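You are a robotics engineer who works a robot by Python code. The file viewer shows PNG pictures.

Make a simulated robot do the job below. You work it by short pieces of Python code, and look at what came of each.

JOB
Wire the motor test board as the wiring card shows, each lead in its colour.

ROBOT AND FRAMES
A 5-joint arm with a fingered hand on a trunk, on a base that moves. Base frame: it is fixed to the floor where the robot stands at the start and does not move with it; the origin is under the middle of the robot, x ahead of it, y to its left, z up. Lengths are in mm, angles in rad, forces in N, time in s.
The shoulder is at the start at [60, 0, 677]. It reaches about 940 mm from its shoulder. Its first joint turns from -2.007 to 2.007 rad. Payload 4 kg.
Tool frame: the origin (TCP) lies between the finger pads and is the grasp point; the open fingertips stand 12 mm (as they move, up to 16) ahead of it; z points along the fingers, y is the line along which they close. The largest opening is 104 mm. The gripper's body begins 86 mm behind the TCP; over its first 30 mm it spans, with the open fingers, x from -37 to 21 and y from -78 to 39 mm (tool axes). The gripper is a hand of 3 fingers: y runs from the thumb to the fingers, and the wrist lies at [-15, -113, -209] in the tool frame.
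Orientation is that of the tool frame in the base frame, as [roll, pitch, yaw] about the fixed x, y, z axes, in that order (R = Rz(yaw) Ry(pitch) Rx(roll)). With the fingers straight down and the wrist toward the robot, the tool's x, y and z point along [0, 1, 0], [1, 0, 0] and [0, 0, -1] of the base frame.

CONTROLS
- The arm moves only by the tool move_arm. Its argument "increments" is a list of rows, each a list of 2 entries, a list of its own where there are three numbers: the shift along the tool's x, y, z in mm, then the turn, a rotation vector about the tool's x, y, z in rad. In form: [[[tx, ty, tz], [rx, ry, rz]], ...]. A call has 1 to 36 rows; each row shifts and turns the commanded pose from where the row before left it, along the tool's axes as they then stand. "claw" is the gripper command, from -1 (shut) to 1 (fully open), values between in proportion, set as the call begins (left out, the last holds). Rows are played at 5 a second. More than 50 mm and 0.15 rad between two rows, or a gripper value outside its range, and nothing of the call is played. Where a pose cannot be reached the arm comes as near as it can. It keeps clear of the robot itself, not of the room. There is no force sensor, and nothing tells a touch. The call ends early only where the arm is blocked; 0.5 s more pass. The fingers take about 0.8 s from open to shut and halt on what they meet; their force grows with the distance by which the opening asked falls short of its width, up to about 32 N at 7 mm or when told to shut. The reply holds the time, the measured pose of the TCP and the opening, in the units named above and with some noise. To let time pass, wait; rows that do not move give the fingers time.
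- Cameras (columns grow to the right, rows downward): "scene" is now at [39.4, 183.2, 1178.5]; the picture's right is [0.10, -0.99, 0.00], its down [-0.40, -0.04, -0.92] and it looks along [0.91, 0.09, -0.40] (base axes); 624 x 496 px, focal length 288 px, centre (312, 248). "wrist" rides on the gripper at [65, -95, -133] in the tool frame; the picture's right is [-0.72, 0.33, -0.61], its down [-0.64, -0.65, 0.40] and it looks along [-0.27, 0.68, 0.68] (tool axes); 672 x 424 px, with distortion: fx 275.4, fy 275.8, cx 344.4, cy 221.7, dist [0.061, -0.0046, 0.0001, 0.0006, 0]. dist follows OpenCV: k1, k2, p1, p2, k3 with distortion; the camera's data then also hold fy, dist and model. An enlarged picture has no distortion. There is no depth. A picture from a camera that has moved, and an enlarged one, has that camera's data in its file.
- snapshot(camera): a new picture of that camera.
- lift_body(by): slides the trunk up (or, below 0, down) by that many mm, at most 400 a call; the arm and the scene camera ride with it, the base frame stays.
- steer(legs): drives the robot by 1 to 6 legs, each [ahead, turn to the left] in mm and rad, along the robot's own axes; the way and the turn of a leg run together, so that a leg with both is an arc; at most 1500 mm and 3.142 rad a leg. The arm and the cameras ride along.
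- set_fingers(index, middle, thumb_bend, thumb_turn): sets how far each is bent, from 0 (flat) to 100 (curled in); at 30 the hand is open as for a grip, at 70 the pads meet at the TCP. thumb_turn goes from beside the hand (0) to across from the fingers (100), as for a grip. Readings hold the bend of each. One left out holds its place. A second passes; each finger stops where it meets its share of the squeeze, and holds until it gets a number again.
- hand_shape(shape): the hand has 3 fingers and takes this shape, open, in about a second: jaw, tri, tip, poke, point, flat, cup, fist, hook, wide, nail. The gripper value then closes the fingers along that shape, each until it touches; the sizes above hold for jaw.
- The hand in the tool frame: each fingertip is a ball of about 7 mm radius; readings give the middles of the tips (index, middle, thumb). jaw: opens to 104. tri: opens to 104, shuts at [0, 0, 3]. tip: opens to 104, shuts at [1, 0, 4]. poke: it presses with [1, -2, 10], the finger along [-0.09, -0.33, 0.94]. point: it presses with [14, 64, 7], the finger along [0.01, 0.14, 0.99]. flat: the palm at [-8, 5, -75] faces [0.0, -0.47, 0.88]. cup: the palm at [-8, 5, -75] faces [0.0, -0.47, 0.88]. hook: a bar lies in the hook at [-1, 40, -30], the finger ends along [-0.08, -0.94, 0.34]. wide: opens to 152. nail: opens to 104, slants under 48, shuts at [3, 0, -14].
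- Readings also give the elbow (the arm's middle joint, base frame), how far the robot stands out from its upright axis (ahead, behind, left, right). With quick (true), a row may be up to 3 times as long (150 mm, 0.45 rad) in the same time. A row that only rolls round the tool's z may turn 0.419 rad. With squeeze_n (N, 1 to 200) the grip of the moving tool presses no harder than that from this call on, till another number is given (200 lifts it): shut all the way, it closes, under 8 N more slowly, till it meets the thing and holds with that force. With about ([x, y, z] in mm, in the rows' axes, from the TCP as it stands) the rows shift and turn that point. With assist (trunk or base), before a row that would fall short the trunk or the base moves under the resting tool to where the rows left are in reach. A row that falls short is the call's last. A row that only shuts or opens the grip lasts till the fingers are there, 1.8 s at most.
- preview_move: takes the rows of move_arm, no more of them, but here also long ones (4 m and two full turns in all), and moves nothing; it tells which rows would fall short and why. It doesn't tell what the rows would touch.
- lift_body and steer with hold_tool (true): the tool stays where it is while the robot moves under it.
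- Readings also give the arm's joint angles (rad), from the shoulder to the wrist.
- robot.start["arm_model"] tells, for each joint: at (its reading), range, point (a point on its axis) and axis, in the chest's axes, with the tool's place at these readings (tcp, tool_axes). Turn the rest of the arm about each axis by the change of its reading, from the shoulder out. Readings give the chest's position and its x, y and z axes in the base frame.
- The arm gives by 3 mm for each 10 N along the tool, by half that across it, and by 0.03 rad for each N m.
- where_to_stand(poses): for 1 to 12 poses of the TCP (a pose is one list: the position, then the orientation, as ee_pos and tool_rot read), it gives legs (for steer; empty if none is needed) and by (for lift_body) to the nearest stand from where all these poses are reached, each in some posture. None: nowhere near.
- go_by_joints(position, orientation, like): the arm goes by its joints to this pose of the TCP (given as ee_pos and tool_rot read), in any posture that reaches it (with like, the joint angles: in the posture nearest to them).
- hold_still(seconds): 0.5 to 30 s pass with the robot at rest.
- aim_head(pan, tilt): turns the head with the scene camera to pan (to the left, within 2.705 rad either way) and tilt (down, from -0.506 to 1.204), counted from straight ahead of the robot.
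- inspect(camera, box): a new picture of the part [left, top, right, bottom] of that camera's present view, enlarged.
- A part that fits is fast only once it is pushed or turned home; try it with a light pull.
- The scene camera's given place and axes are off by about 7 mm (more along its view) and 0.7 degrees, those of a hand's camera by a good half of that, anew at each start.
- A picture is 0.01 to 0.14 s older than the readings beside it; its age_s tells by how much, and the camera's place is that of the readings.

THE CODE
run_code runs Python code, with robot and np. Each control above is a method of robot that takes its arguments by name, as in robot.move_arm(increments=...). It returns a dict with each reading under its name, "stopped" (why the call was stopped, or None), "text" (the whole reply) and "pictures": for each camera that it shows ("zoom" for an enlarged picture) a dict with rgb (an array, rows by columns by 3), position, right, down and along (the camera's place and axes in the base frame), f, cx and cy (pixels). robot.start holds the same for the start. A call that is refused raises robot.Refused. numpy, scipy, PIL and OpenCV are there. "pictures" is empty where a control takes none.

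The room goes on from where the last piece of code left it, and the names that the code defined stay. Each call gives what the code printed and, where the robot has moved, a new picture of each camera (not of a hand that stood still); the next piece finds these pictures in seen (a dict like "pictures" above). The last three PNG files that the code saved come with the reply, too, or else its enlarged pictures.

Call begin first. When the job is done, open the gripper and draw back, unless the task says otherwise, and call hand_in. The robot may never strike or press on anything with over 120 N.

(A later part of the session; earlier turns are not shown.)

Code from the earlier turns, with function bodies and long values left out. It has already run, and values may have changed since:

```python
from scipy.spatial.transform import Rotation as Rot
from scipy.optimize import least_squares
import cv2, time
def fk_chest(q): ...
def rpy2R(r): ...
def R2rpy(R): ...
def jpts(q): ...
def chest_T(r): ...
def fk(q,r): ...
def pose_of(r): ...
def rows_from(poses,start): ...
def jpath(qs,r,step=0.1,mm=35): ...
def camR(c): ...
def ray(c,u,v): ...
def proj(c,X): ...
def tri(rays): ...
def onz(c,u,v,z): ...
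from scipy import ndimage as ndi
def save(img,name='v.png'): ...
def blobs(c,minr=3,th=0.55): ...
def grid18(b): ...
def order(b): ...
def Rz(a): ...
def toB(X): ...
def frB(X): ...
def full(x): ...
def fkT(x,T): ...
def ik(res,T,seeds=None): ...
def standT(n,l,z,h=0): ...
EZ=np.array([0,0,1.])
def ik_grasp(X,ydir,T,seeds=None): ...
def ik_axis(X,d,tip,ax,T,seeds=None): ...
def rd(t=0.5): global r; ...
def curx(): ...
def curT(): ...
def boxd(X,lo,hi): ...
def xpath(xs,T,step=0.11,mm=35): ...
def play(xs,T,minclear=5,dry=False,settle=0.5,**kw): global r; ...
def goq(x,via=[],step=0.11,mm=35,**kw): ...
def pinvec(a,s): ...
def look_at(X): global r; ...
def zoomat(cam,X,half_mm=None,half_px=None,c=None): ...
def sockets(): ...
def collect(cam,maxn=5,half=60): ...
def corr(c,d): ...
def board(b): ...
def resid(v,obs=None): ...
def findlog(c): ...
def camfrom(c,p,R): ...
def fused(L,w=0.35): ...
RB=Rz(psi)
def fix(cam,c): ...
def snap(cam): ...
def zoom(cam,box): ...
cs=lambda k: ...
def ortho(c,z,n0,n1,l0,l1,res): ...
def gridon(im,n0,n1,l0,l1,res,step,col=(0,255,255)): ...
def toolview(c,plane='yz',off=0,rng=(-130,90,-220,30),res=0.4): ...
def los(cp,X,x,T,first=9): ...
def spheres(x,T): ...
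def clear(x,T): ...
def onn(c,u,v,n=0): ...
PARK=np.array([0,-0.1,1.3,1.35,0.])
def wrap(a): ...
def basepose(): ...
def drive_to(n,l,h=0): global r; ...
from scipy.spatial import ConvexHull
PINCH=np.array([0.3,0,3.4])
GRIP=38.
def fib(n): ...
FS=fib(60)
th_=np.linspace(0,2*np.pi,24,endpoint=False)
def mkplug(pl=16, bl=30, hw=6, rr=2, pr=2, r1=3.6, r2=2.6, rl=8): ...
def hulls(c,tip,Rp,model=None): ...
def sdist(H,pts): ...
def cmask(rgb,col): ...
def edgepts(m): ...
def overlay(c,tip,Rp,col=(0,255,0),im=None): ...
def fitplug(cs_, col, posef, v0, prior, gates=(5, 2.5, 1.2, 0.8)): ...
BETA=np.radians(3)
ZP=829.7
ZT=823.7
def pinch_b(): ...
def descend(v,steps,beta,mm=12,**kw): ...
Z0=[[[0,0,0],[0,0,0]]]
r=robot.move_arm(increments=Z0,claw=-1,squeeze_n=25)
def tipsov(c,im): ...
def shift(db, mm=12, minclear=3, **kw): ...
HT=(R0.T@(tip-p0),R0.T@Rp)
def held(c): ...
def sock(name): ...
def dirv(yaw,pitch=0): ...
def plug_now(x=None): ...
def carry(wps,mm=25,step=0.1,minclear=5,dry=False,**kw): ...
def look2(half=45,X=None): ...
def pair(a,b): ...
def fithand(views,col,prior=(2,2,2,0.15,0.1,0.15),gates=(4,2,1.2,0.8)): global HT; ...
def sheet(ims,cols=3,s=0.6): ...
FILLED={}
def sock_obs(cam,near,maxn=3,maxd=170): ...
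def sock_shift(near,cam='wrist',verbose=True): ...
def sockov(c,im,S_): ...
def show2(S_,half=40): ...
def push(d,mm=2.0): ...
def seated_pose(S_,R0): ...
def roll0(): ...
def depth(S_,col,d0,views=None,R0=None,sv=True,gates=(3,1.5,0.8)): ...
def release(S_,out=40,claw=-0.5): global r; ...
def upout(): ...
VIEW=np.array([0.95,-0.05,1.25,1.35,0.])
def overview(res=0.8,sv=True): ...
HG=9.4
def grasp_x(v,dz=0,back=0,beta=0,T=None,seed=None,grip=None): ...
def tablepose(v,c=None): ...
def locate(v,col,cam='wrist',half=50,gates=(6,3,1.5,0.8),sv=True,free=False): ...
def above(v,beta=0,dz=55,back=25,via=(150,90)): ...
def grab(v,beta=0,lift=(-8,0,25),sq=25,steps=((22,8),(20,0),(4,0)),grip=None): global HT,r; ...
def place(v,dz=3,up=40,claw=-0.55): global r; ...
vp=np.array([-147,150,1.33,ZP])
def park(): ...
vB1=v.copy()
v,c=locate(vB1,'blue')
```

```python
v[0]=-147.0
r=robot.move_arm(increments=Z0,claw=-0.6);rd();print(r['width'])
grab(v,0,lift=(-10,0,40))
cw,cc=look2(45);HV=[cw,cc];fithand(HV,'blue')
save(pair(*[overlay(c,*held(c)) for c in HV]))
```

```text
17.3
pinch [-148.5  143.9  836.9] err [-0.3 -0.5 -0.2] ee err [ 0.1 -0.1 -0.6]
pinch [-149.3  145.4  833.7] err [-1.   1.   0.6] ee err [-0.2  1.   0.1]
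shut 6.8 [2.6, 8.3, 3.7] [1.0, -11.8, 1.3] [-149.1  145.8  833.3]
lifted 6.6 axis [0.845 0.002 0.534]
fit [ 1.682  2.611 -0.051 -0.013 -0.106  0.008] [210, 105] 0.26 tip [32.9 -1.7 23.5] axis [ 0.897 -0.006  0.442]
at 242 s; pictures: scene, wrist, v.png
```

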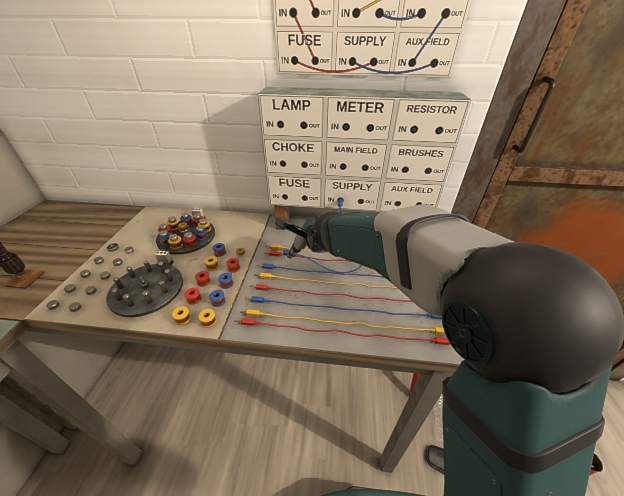

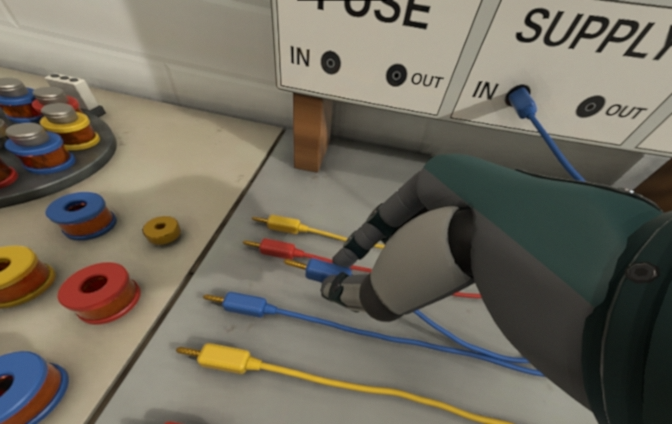

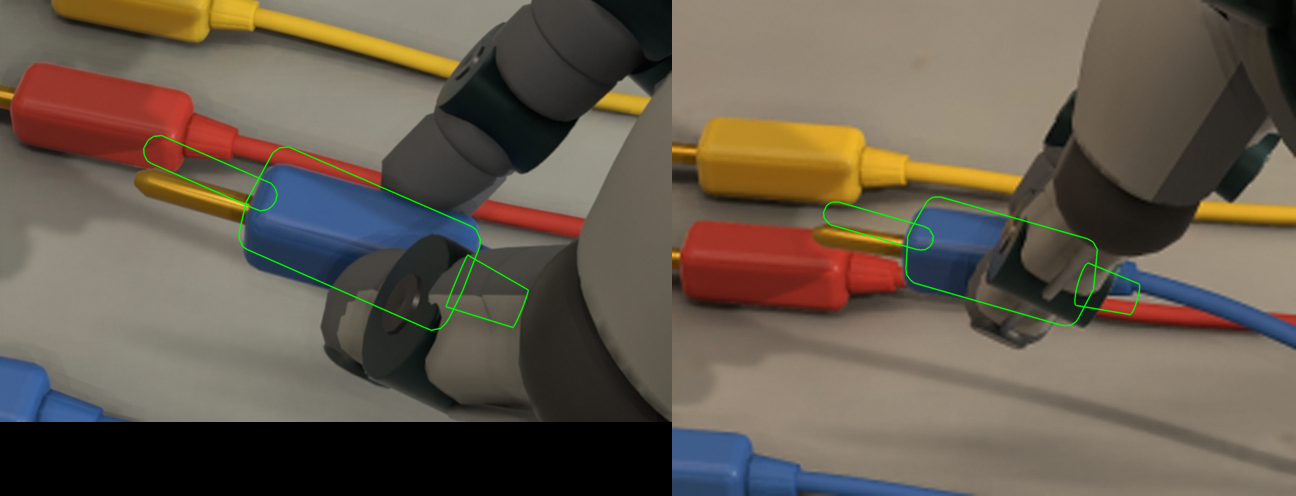

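```python
def score(cs_,col,posef,v,E=None):
    s=0
    for k_,c in enumerate(cs_):
        e_=E[k_];tip,Rp=posef(v,c);k=((tip-30*Rp[:,0]-c['position'])@c['along'])/c['f']
        d=sdist(hulls(c,tip,Rp),e_)*k;s+=np.exp(-(d/0.4)**2).sum()*k
    return s
def fithand(views,col,prior=(2,2,2,0.15,0.2,0.2),gates=(2.5,1.2,0.8),multi=True):
    global HT
    t0,R0=HT
    def mk(v):
        Rn=R0@Rot.from_rotvec(v[3:]).as_matrix();g=t0-GRIP*R0[:,0]+R0@v[:3];return g+GRIP*Rn[:,0],Rn
    def pf(v,c):
        p,R=c['tool'];t,Rn=mk(v);return p+R@t,R@Rn
    E=[edgepts(cmask(c['rgb'],col))[::3] for c in views]
    starts=[np.zeros(6)]
    if multi:
        cand=[np.array([0,dy,dz,0,a,b]) for a in np.arange(-0.3,0.31,0.05) for b in np.arange(-0.2,0.21,0.05) for dy,dz in ((0,0),(1.2,0),(-1.2,0),(0,1.2),(0,-1.2))]
        sc=[score(views,col,pf,s,E) for s in cand];starts+=[cand[i] for i in np.argsort(sc)[::-1][:3]]
    best=None
    for s in starts:
        v,cnt,rms=fitplug(views,col,pf,s,prior,gates);sc=score(views,col,pf,v,E)
        if best is None or sc>best[0]: best=(sc,v,cnt,rms)
    sc,v,cnt,rms=best
    HT=mk(v);ax=HT[1][:,0];print('fit',v.round(3),cnt,round(rms,2),'tip',HT[0].round(1),'axis',ax.round(3),'tilt %.1f'%np.degrees(np.arcsin(ax[2])),'cam front %.1f'%(16+max(np.array([75,-95,-132])@ax,np.array([81,-100,-152])@ax)-HT[0]@ax))
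t0=time.time();fithand(HV,'blue');print(time.time()-t0)
save(pair(*[overlay(c,*held(c)) for c in HV]),'a.png')
S_=sock('AUX OUT');print(plug_now())
w=[([-170,150,930],1.2),([-190,0,975],0.6),([-110,-160,960],0.1),(S_+[-45,0,0],0)]
carry(w,dry=True)
```

```text
fit [-0.106  0.438  1.732 -0.198  0.065  0.119] [425, 273] 0.2 tip [31.9 -6.4 24.4] axis [ 0.854 -0.117  0.508] tilt 30.5 cam front -16.3
8.798713684082031
(array([-158.793,  183.898,  872.321]), 1.5079209520805263, 0.03500643180839765)
[0.122 0.346 1.387 1.063 1.884]
rows 23 clear (54.5, 'table', 1) tcp n max -85 z min 876
at 242 s; pictures: a.png
```

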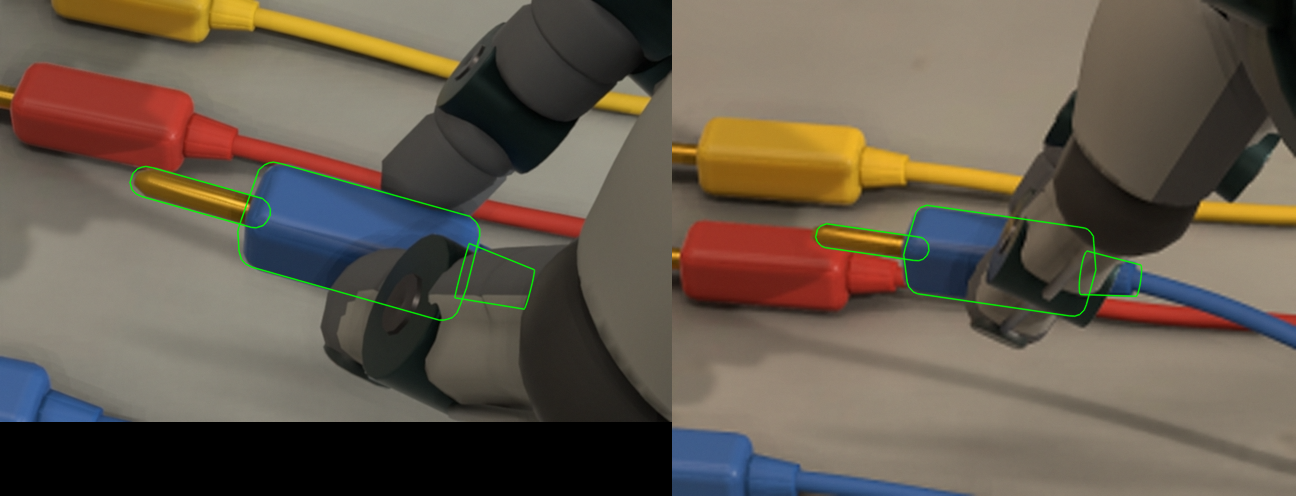

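```python
carry(w);look_at(frB(S_));rd()
cw,cc=look2(45);HV=[cw,cc,HV[1]];fithand(HV[:2],'blue',multi=False);fithand(HV,'blue',multi=False)
print(plug_now(),r['width'])
save(sheet([overlay(c,*held(c)) for c in HV],3,0.7))
```

```text
fit [-0.416  0.158 -0.807  0.103  0.066 -0.056] [385, 167] 0.21 tip [30.2 -3.8 26.8] axis [ 0.829 -0.05   0.557] tilt 33.9 cam front -30.8
fit [ 0.657 -0.024  0.017  0.052 -0.058  0.033] [367, 163, 267] 0.23 tip [31.8 -5.2 25.4] axis [ 0.856 -0.088  0.51 ] tilt 30.6 cam front -19.3
(array([ -43.567, -188.45 ,  944.029]), -0.022721074611980936, -0.01751787204065046) 5.8
at 249 s; pictures: scene, wrist, v.png
```

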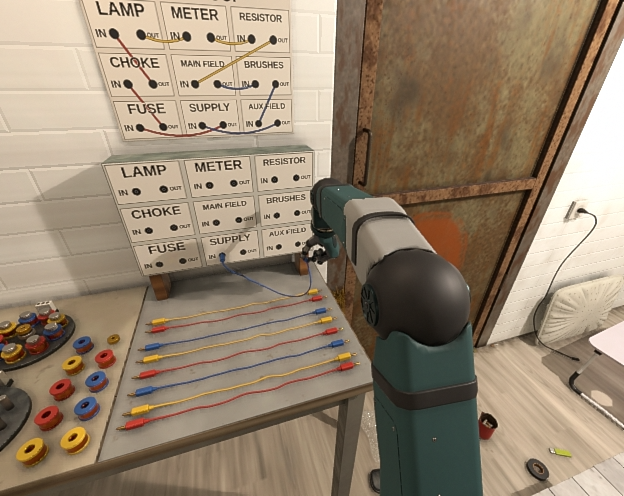

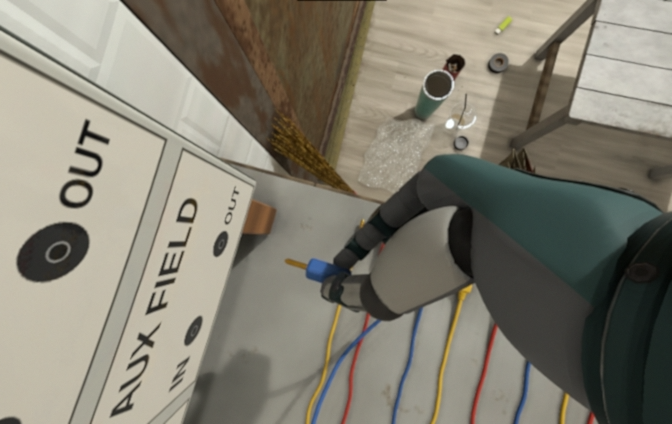

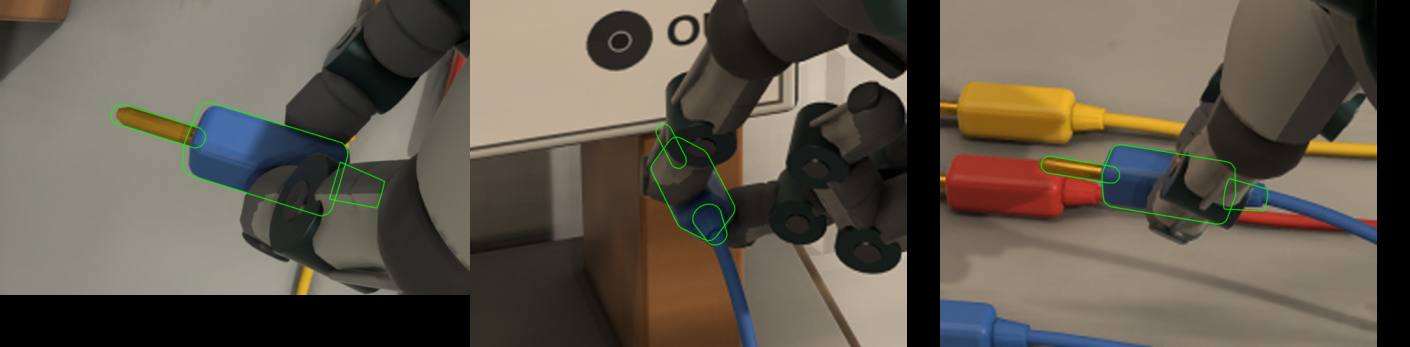

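```python
HV=[]
for w in [(S_+[-55,10,0],0.75),(S_+[-55,-10,0],-0.6),(S_+[-30,0,0],0)]:
    carry([w]);HV+=list(look2(40))
for k in (0,2,4): 
    H0=HT;fithand(HV[k:k+2],'blue',multi=False);HT=H0
fithand(HV,'blue',multi=False)
print(plug_now(),r['width'])
save(sheet([overlay(c,*held(c)) for c in HV[::2]+HV[1::2]],3,0.6))
```

```text
fit [-0.941  0.378  0.933 -0.054  0.006 -0.057] [481, 164] 0.19 tip [31.5 -3.4 24.2] axis [ 0.858 -0.031  0.512] tilt 30.8 cam front -23.8
fit [ 0.324 -0.068  0.685  0.     0.117 -0.083] [441, 117] 0.17 tip [30.1 -1.8 28.5] axis [0.797 0.002 0.604] tilt 37.2 cam front -45.4
fit [-0.098  0.246  0.992  0.011  0.048 -0.058] [479, 155] 0.18 tip [31.4 -3.2 26. ] axis [ 0.835 -0.028  0.549] tilt 33.3 cam front -31.8
fit [-0.129  0.288  1.031  0.001  0.053 -0.062] [469, 162, 440, 114, 475, 154] 0.23 tip [31.3 -3.1 26. ] axis [ 0.833 -0.023  0.552] tilt 33.5 cam front -32.8
(array([ -29.523, -190.283,  943.751]), -0.023576189266669295, -0.0785801738830447) 7.0
at 258 s; pictures: scene, wrist, v.png
```

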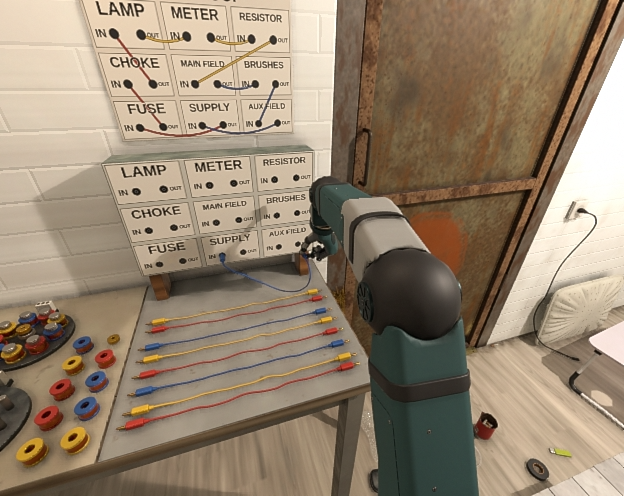

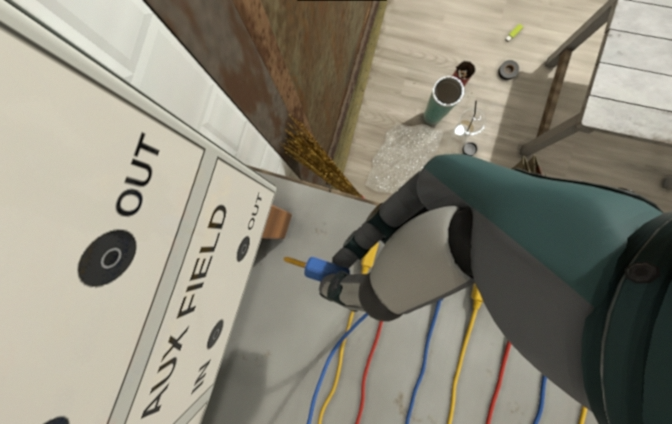

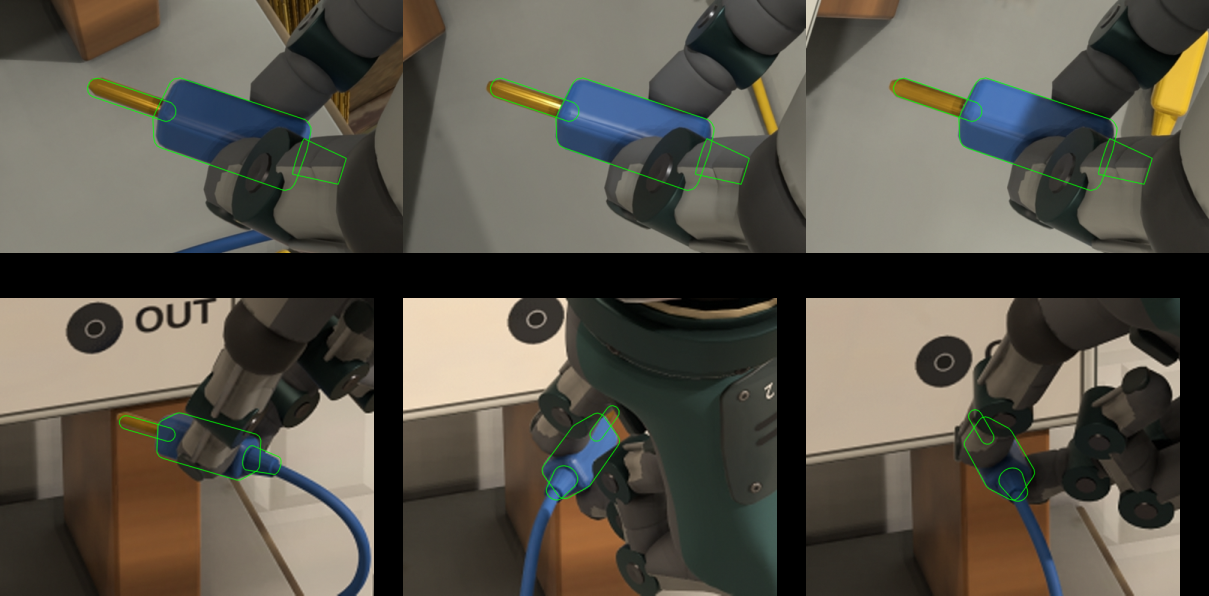

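```python
def pincrop(c,tip,Rp,w=70,s=3,S_=None):
    u=proj(c,tip-6*Rp[:,0])[0];c2=dict(c);x0,y0=int(u[0]-w),int(u[1]-w)
    M=np.array([[s,0,-x0*s+(s-1)/2],[0,s,-y0*s+(s-1)/2]],float)
    c2['rgb']=cv2.warpAffine(c['rgb'],M,(2*w*s,2*w*s),flags=cv2.INTER_CUBIC);c2['f']=c['f']*s;c2['cx']=(c['cx']-x0)*s;c2['cy']=(c['cy']-y0)*s
    if 'fy' in c2: c2['fy']=c['fy']*s
    im=overlay(c2,tip,Rp)
    return sockov(c2,im,S_) if S_ is not None else im
save(np.hstack([pincrop(c,*held(c)) for c in (HV[1],HV[3],HV[4])]))
```

```text
at 258 s; pictures: v.png
```

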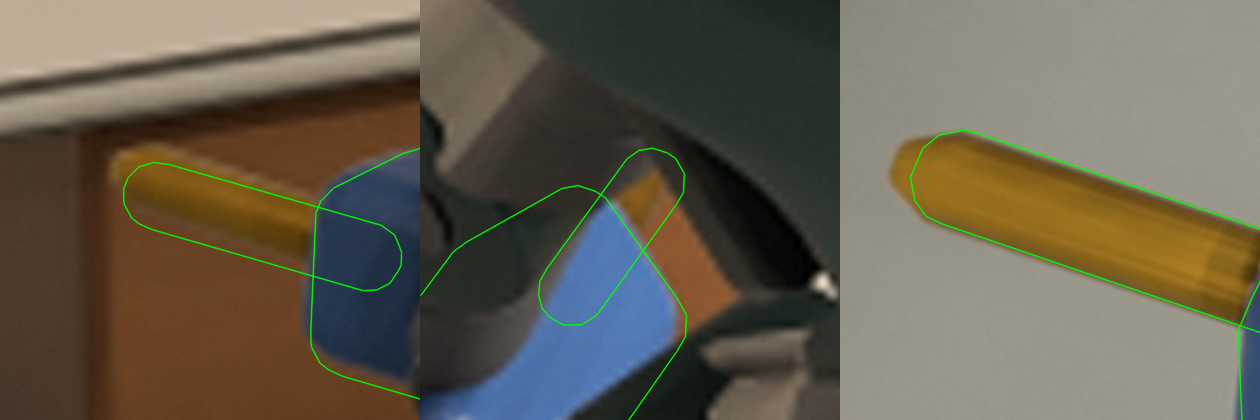

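```python
def mkplug(pl=16,bl=30,hw=5.9,rr=2.3,pr=1.95,r1=3.6,r2=2.6,rl=8):
    ring=lambda s,q: np.stack([np.full(24,-s),q*np.cos(th_),q*np.sin(th_)],1)
    pin=np.vstack([ring(0,0.9),ring(1.8,pr),ring(pl+1,pr)])
    body=np.vstack([FS*rr+[-s,a*(hw-rr),b*(hw-rr)] for s in (pl+rr,pl+bl-rr) for a in (-1,1) for b in (-1,1)])
    rel=np.vstack([ring(pl+bl-1,r1),ring(pl+bl+rl,r2)])
    return [m[ConvexHull(m).vertices] for m in (pin,body,rel)]
PLUG=mkplug()
def cmask(rgb,col):
    f=cv2.GaussianBlur(rgb.astype('f4'),(0,0),0.7);R_,G_,B_=f[...,0],f[...,1],f[...,2];mx=f.max(2)+8
    gold=((R_-B_)/mx>0.5)&((G_-B_)>0.52*(R_-B_))&(R_>=G_)&(R_>35)
    if col=='blue': m=(B_-R_)/mx>0.15
    elif col=='red': m=((R_-G_)/mx>0.40)&((G_-B_)<0.2*(R_-B_))
    else: m=gold
    m=m|gold
    m=cv2.morphologyEx(m.astype('u1'),cv2.MORPH_CLOSE,np.ones((3,3),'u1'))>0
    lab,n=ndi.label(~m);sz=np.bincount(lab.ravel());return m|((sz[lab]<500)&(lab>0))
carry([(S_+[-35,25,35],0.8)]);HV2=list(look2(40))
H0=HT;fithand(HV2,'blue',multi=False);HT=H0
fithand(HV[:2],'blue',multi=False);HT=H0
fithand(HV2+[HV[1],HV[5]],'blue',multi=False)
save(np.hstack([pincrop(c,*held(c)) for c in (HV[1],HV2[1],HV2[0])]))
```

```text
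fit [ 0.469 -0.695 -1.271 -0.068 -0.053  0.02 ] [494, 231] 0.18 tip [32.  -3.3 25.7] axis [ 0.859 -0.048  0.509] tilt 30.6 cam front -22.9
fit [-0.677 -0.026 -0.309  0.013 -0.033 -0.003] [496, 242] 0.19 tip [31.2 -3.  24.9] axis [ 0.851 -0.022  0.525] tilt 31.6 cam front -27.0
fit [ 0.301  0.341 -0.02   0.16  -0.021 -0.005] [494, 267, 274, 93] 0.24 tip [31.9 -3.2 25.6] axis [ 0.845 -0.017  0.535] tilt 32.3 cam front -30.3
at 262 s; pictures: scene, wrist, v.png
```

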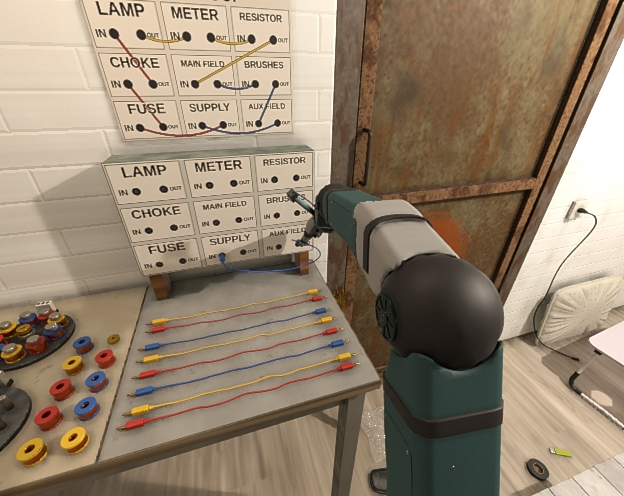

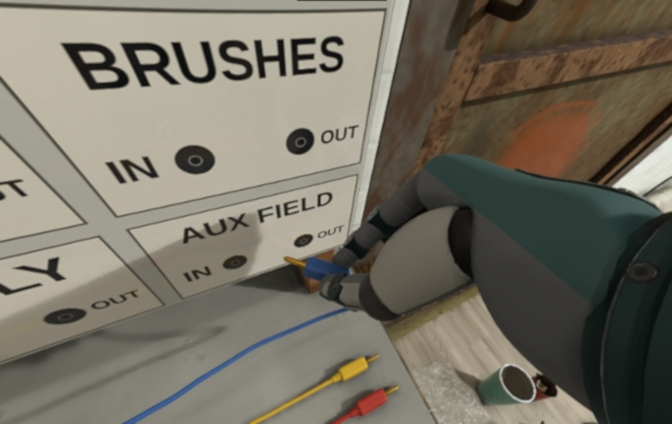

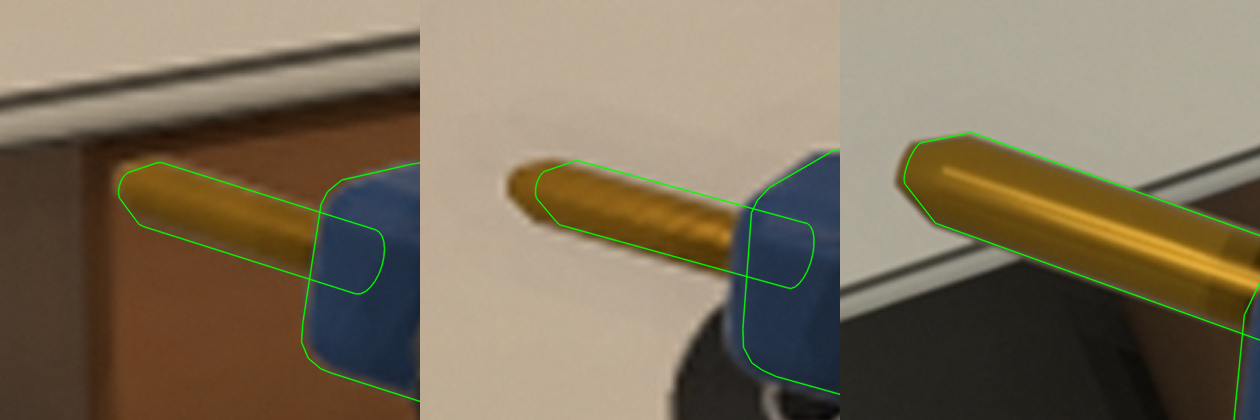

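```python
def approach(S_,col,d=-5):
    carry([(S_+[-28,0,0],0),(S_+[d,0,0],0)],mm=15)
    t=sock_shift(S_);cw,cc=look2(35)
    print('tip-sock',(plug_now()[0]-S_).round(1),np.round(plug_now()[1:],3),'width',r['width'])
    save(np.hstack([pincrop(c,*held(c),w=110,s=2,S_=S_) for c in (cw,cc)]))
    return t,cw,cc
t,cw,cc=approach(S_,'blue')
```

```text
wrist [(15, [0.1, -4.1], np.float64(9.2)), (12, [1.3, -4.0], np.float64(9.24)), (16, [0.0, -2.2], np.float64(9.27))] shift [-1.16 -0.29 -0.52]
tip-sock [-5.4  0.5 -1.2] [ 0.    -0.001] width 7.0
at 265 s; pictures: scene, wrist, v.png
```

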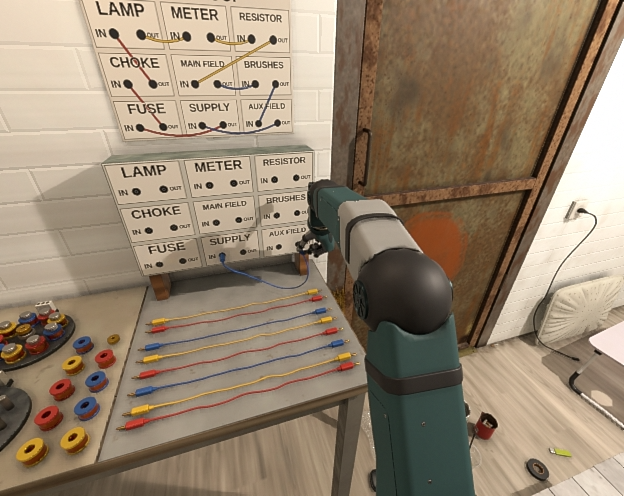

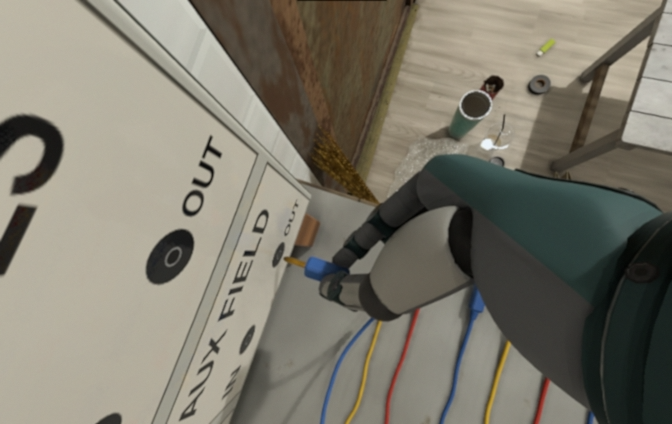

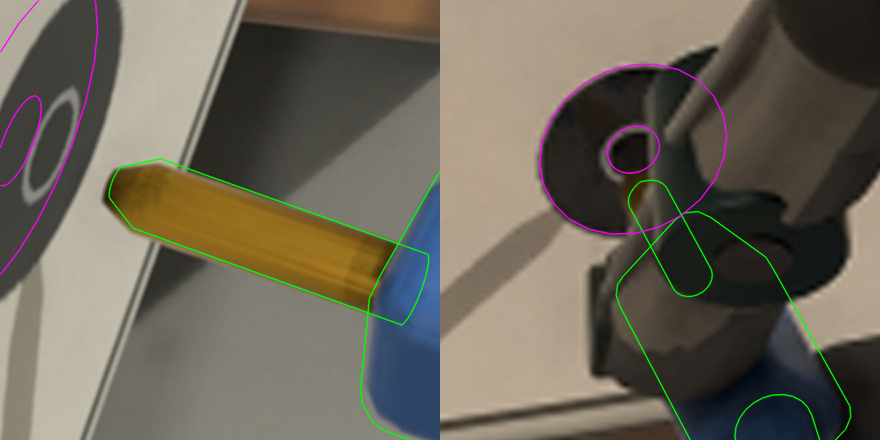

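```python
def rel(dv,mm=2.5):
    p0,ya,pi_=plug_now(curx());carry([(p0+dv,ya,pi_)],mm=mm,minclear=0)
def enter(S_,t,col,d=6):
    off=plug_now()[0]-(S_+t);p0,ya,pi_=plug_now(curx())
    carry([(p0+[0.5,-off[1],-off[2]],ya,pi_),(p0+[d-off[0],-off[1],-off[2]],ya,pi_)],mm=2.5,minclear=0)
    print('entered',(plug_now()[0]-S_-t).round(1),r['width'])
    return depth(S_,col,d)
d=enter(S_,t,'blue')[0]
```

```text
entered [7.7 0.5 0.7] 5.1
depth [ 4.8  -0.97 -0.31 -0.14 -0.01 -0.02] [449, 88] 0.25
at 267 s; pictures: scene, wrist, v.png
```

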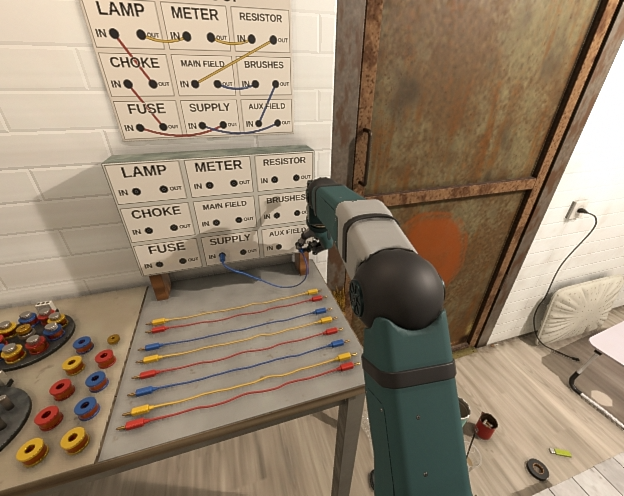

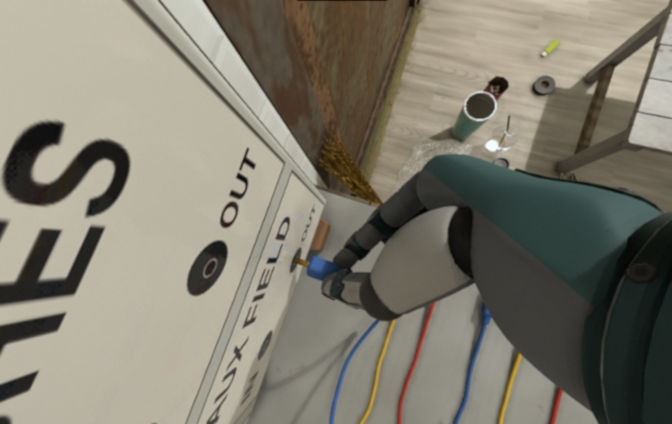

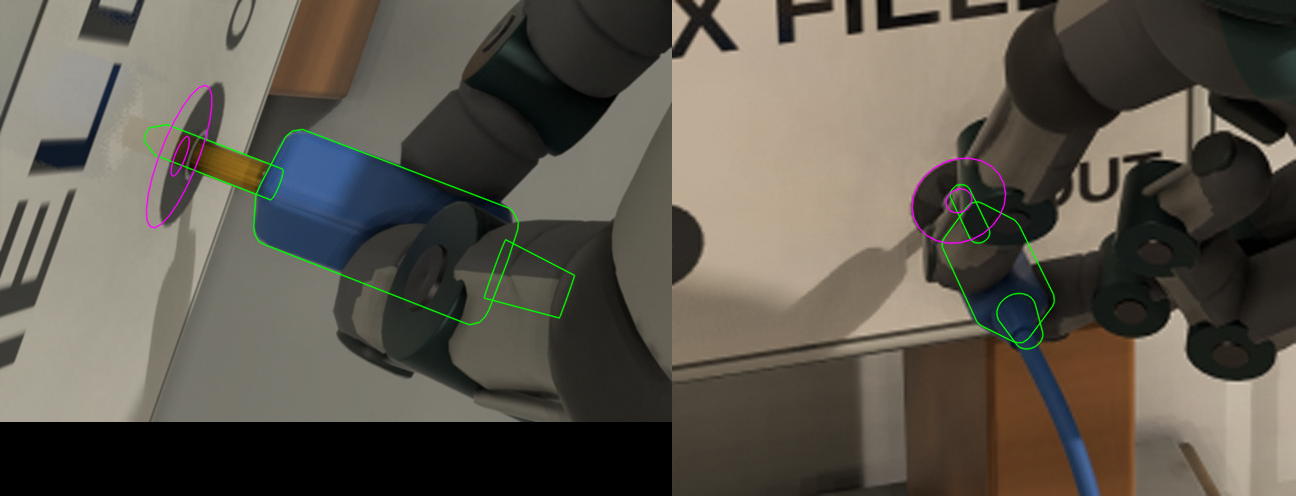

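```python
push(8);d=depth(S_,'blue',11,sv=False)[0]
push(4);d=depth(S_,'blue',d+2,sv=False)[0]
push(3);d=depth(S_,'blue',d+1)[0]
```

```text
push 8 -> [11.7 -0.5  0.6] 0.001 -0.0 5.6 [1.1, 9.3, 4.7] [0.1, -11.0, 1.6]
depth [11.06 -0.78 -0.6  -0.03 -0.05  0.01] [342, 93] 0.24
push 4 -> [14.2 -0.6  0.5] 0.002 -0.002 5.3 [0.7, 8.3, 4.0] [0.4, -11.2, 2.0]
depth [10.66 -1.08 -0.31 -0.13  0.   -0.01] [419, 104] 0.23
push 3 -> [17.   0.4  0.6] 0.002 -0.002 5.3 [0.7, 8.3, 4.0] [0.4, -11.2, 2.0]
depth [13.71 -0.27 -0.27 -0.02  0.   -0.01] [372, 113] 0.24
at 271 s; pictures: scene, wrist, v.png
```

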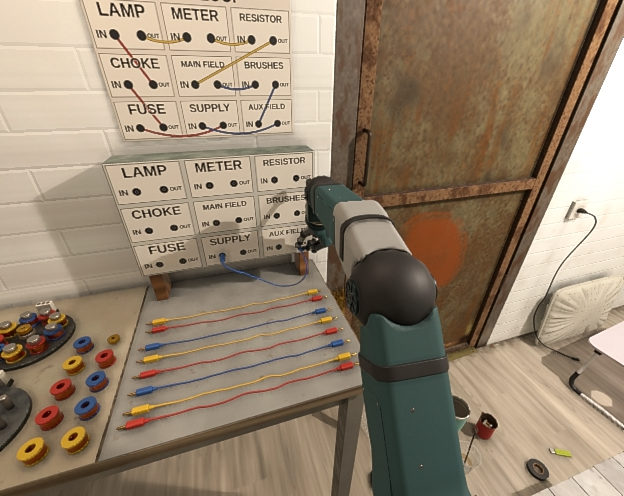

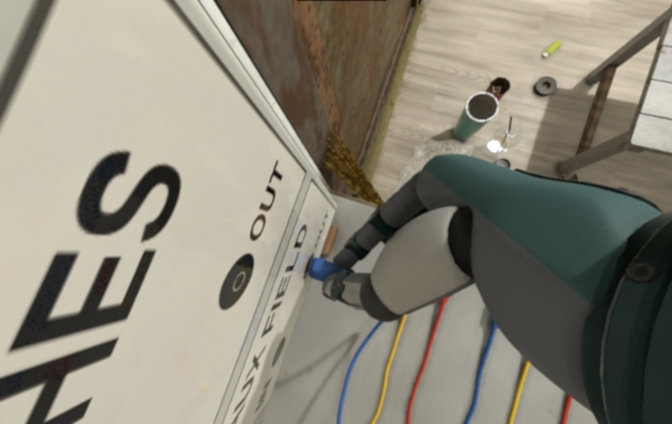

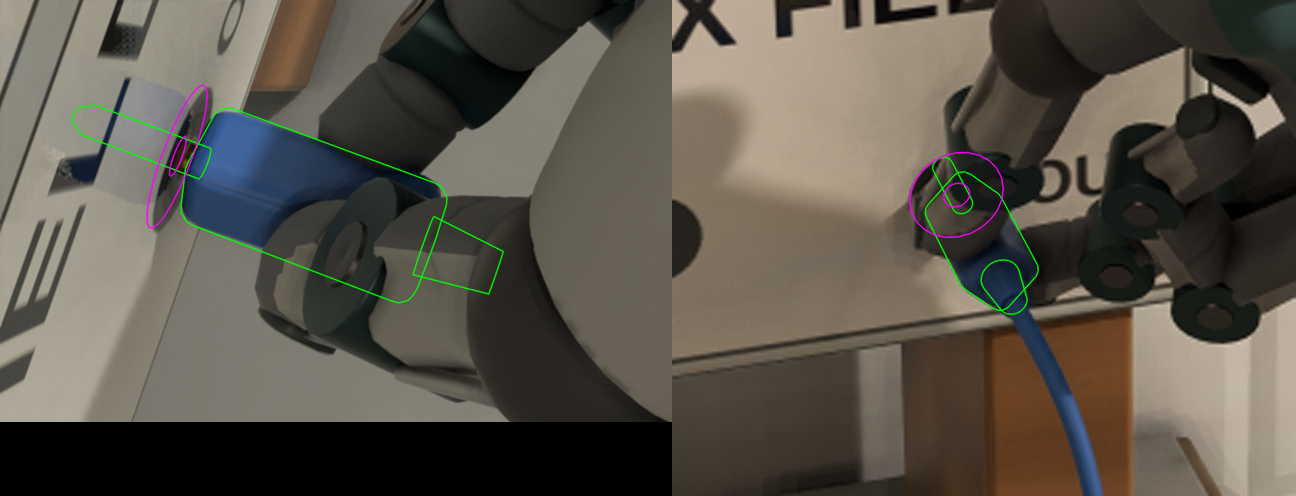

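```python
push(3);d=depth(S_,'blue',d+1)[0]
```

```text
push 3 -> [18.4  0.4  1.8] 0.003 -0.001 5.3 [0.7, 8.3, 4.0] [0.4, -11.2, 2.0]
depth [14.68 -0.1  -0.1  -0.06  0.01 -0.  ] [368, 109] 0.23
at 272 s; pictures: scene, wrist, v.png
```

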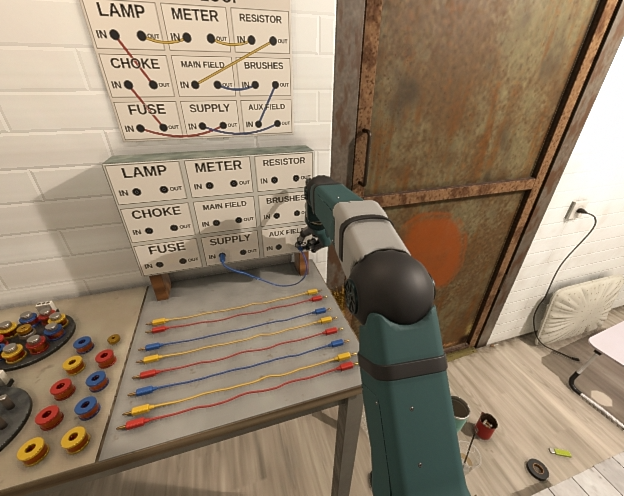

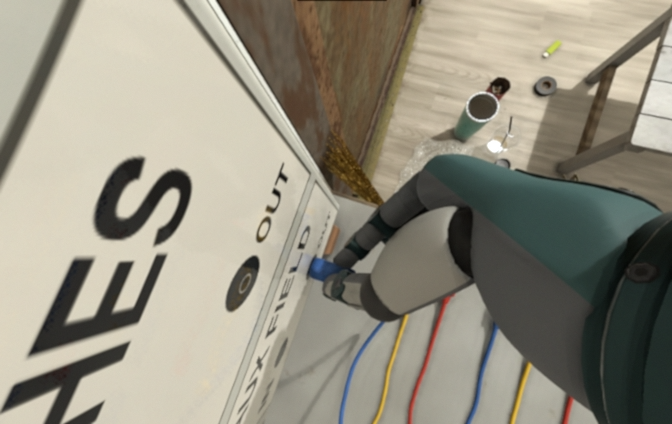

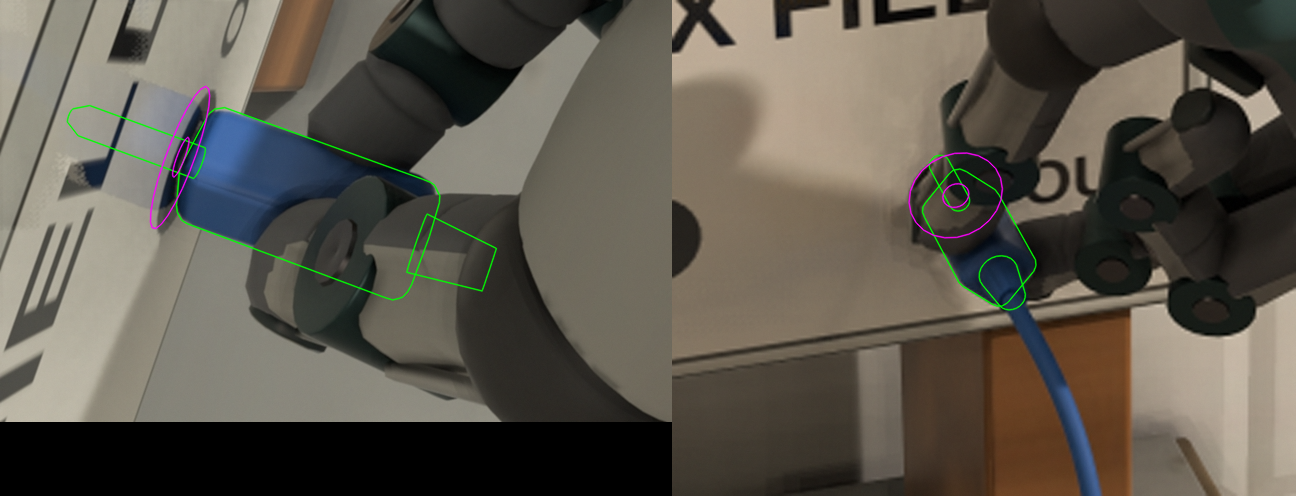

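```python
push(-7);R0_=roll0()
release(S_);FILLED['AUX OUT']='blue'
ROLL={'AUX OUT':R0_}
depth(S_,'blue',16,R0=R0_);sock_shift(S_)
```

```text
push -7 -> [16.4  0.7  0.2] 0.003 0.003 5.3 [0.7, 8.3, 4.0] [1.8, -10.7, 2.2]
depth [17.58 -0.8  -0.7  -0.07 -0.03  0.  ] [491, 231] 0.23
wrist [(12, [-0.6, -1.9], np.float64(9.08)), (16, [-0.7, -2.0], np.float64(9.13))] shift [-0.25 -0.8  -1.3 ]
at 278 s; pictures: scene, wrist, v.png
```

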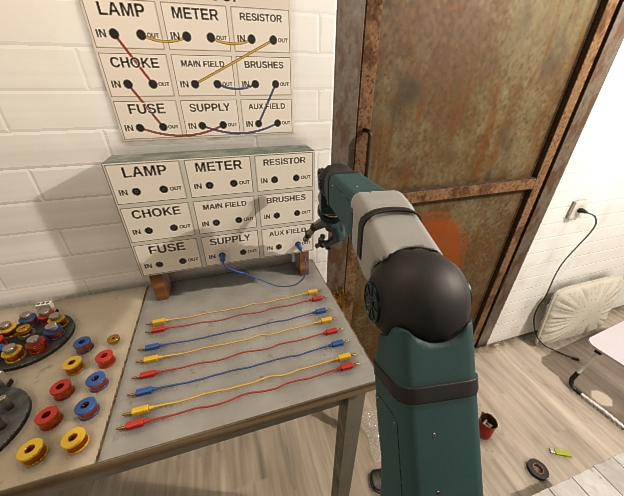

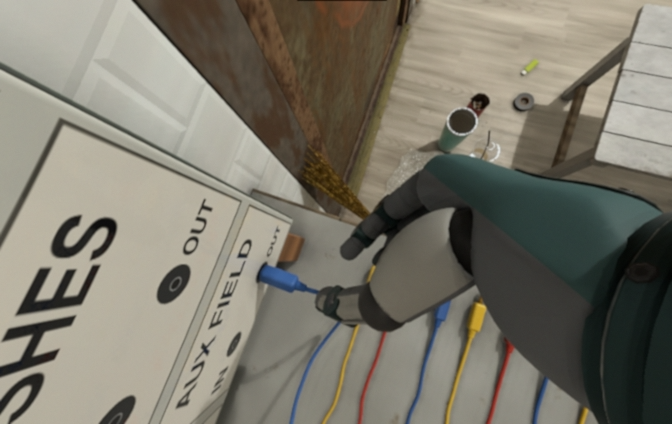

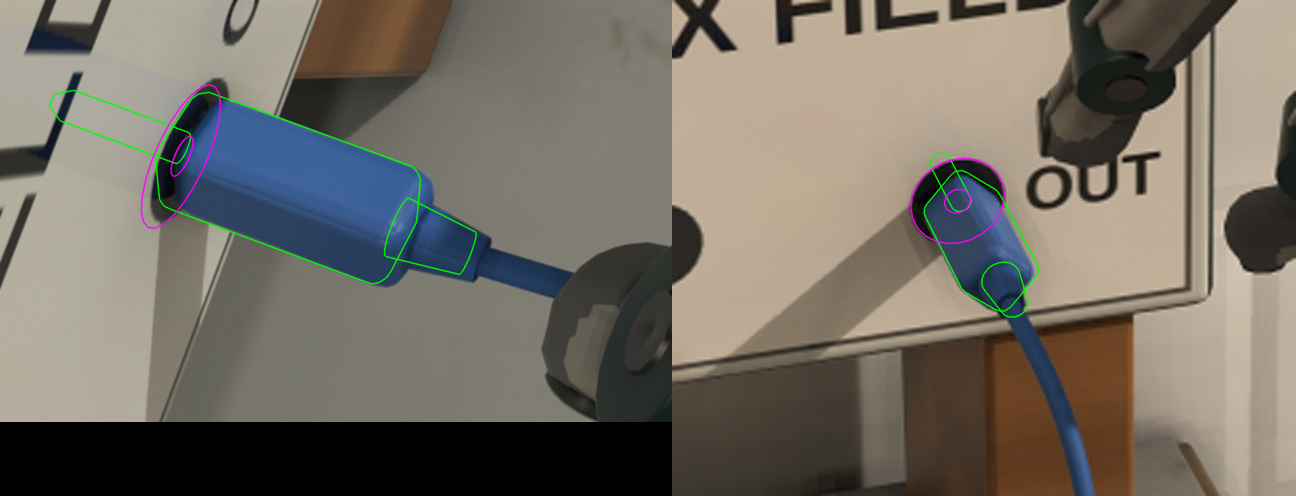

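```python
TMIN=-1
def fitplug(cs_,col,posef,v0,prior,gates=(5,2.5,1.2,0.8),tmin=-1):
    v=np.array(v0,float);v0=v.copy();prior=np.array(prior,float)
    E=[edgepts(cmask(c['rgb'],col))[::2] for c in cs_]
    for g in gates:
        sel=[];sc=[]
        for c,e_ in zip(cs_,E):
            tip,Rp=posef(v,c);k=((tip-30*Rp[:,0]-c['position'])@c['along'])/c['f'];sc.append(k)
            d=sdist(hulls(c,tip,Rp),e_)*k
            a,b=proj(c,np.array([tip,tip-54*Rp[:,0]]));t=(e_-a)@(b-a)/((b-a)@(b-a))
            sel.append(e_[(np.abs(d)<g)&(t<0.99)&(t>tmin)])
        def res(w):
            out=[sdist(hulls(c,*posef(w,c)),e_)*k*1.0 for c,e_,k in zip(cs_,sel,sc) if len(e_)]
            d=np.concatenate(out) if out else np.zeros(0);s=g*0.35
            return np.r_[np.sign(d)*s*np.sqrt(np.log1p((d/s)**2)),(w-v0)/prior]
        v=least_squares(res,v,x_scale=prior,max_nfev=25).x
    rs=res(v)[:-len(v)]
    return v,[len(s) for s in sel],float(np.sqrt((rs**2).mean())) if len(rs) else 9
def depth(S_,col,d0,views=None,R0=None,sv=True,gates=(3,1.5,0.8),tmin=-1):
    R0=roll0() if R0 is None else R0
    if views is None: views=look2(40,frB(S_+[-20,0,0]))
    pf=seated_pose(S_,R0)
    v,cnt,rms=fitplug(views,col,pf,[d0,0,0,0,0,0],[4,0.4,0.4,0.1,0.02,0.02],gates,tmin)
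    print('depth',v.round(2),cnt,round(rms,2))
    if sv: save(pair(*[sockov(c,overlay(c,*pf(v)),S_) for c in views[:2]]))
    return v
depth(S_,'blue',16,R0=R0_,tmin=0.5,sv=False)
upout();goq(VIEW*[0.6,1,1,1,1],minclear=30);ov=overview()
```

```text
depth [15.82 -0.73 -0.52 -0.08 -0.02  0.01] [262, 89] 0.17
at 285 s; pictures: scene, wrist, v.png
```

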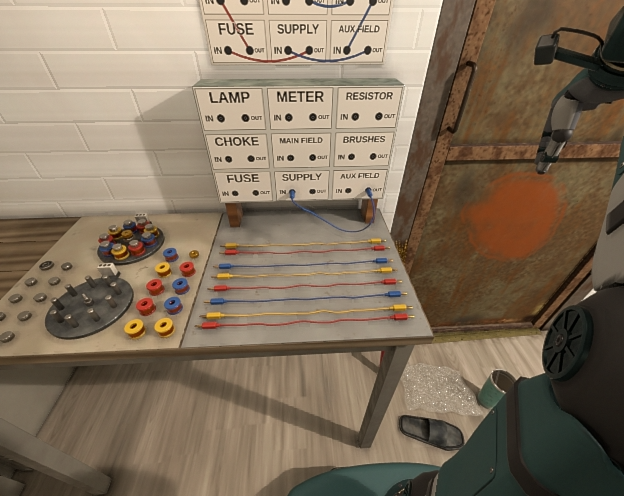

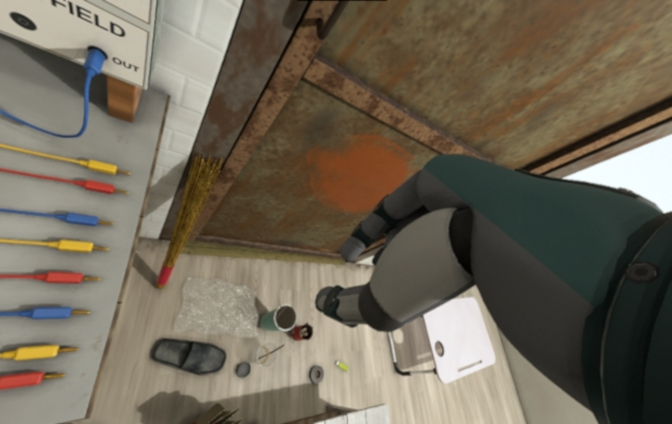

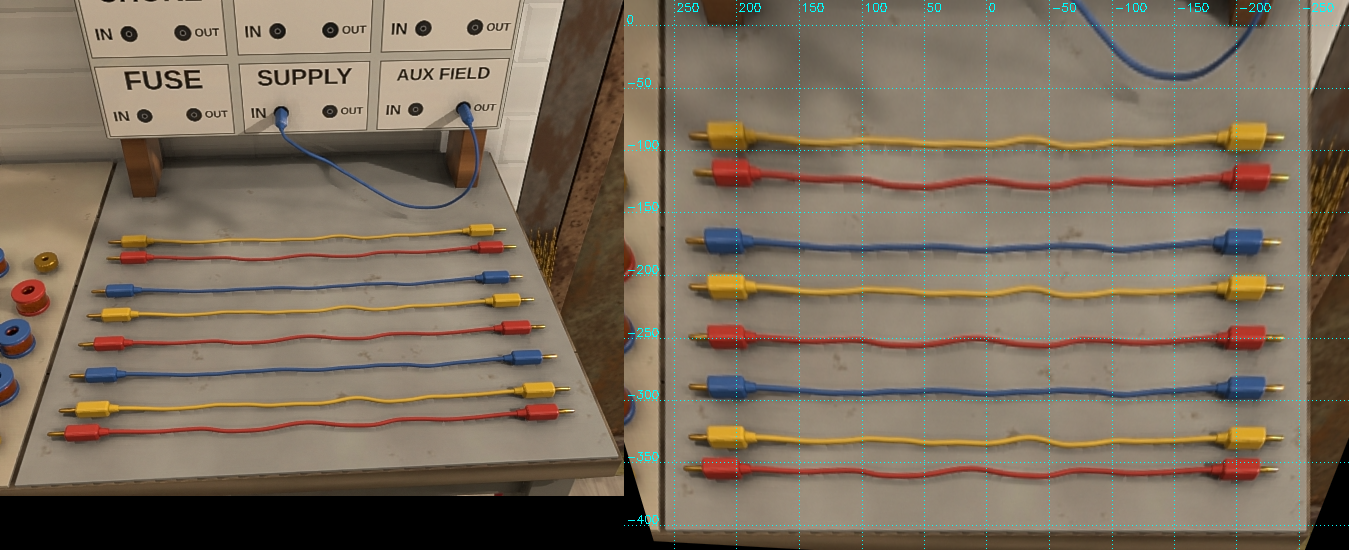

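```python
v=np.array([-118.5,204,np.pi/2,ZP]);v,c=locate(v,'red','scene',sv=False)
r=robot.move_arm(increments=Z0,claw=-0.6)
goq(PARK,minclear=30,settle=0)
B2=np.radians(2)
above(v,B2,dz=55,back=0)
v,c=locate(v,'red');vy,_=locate(np.array([-89,207,np.pi/2,ZP]),'yellow',sv=False);print(r['width'])
```

```text
plug scene [-118.312  203.588    1.563  829.7  ] [400] 0.18
grasp [-0.49  0.48  1.61  0.25  0.64] e 0.01 tilt 25.4 side 1 (15.1, 'table', 8)
plug wrist [-118.702  202.214    1.563  829.7  ] [473] 0.17
plug wrist [-89.446 205.98    1.564 829.7  ] [407] 0.16
20.0
at 292 s; pictures: scene, wrist, v.png
```

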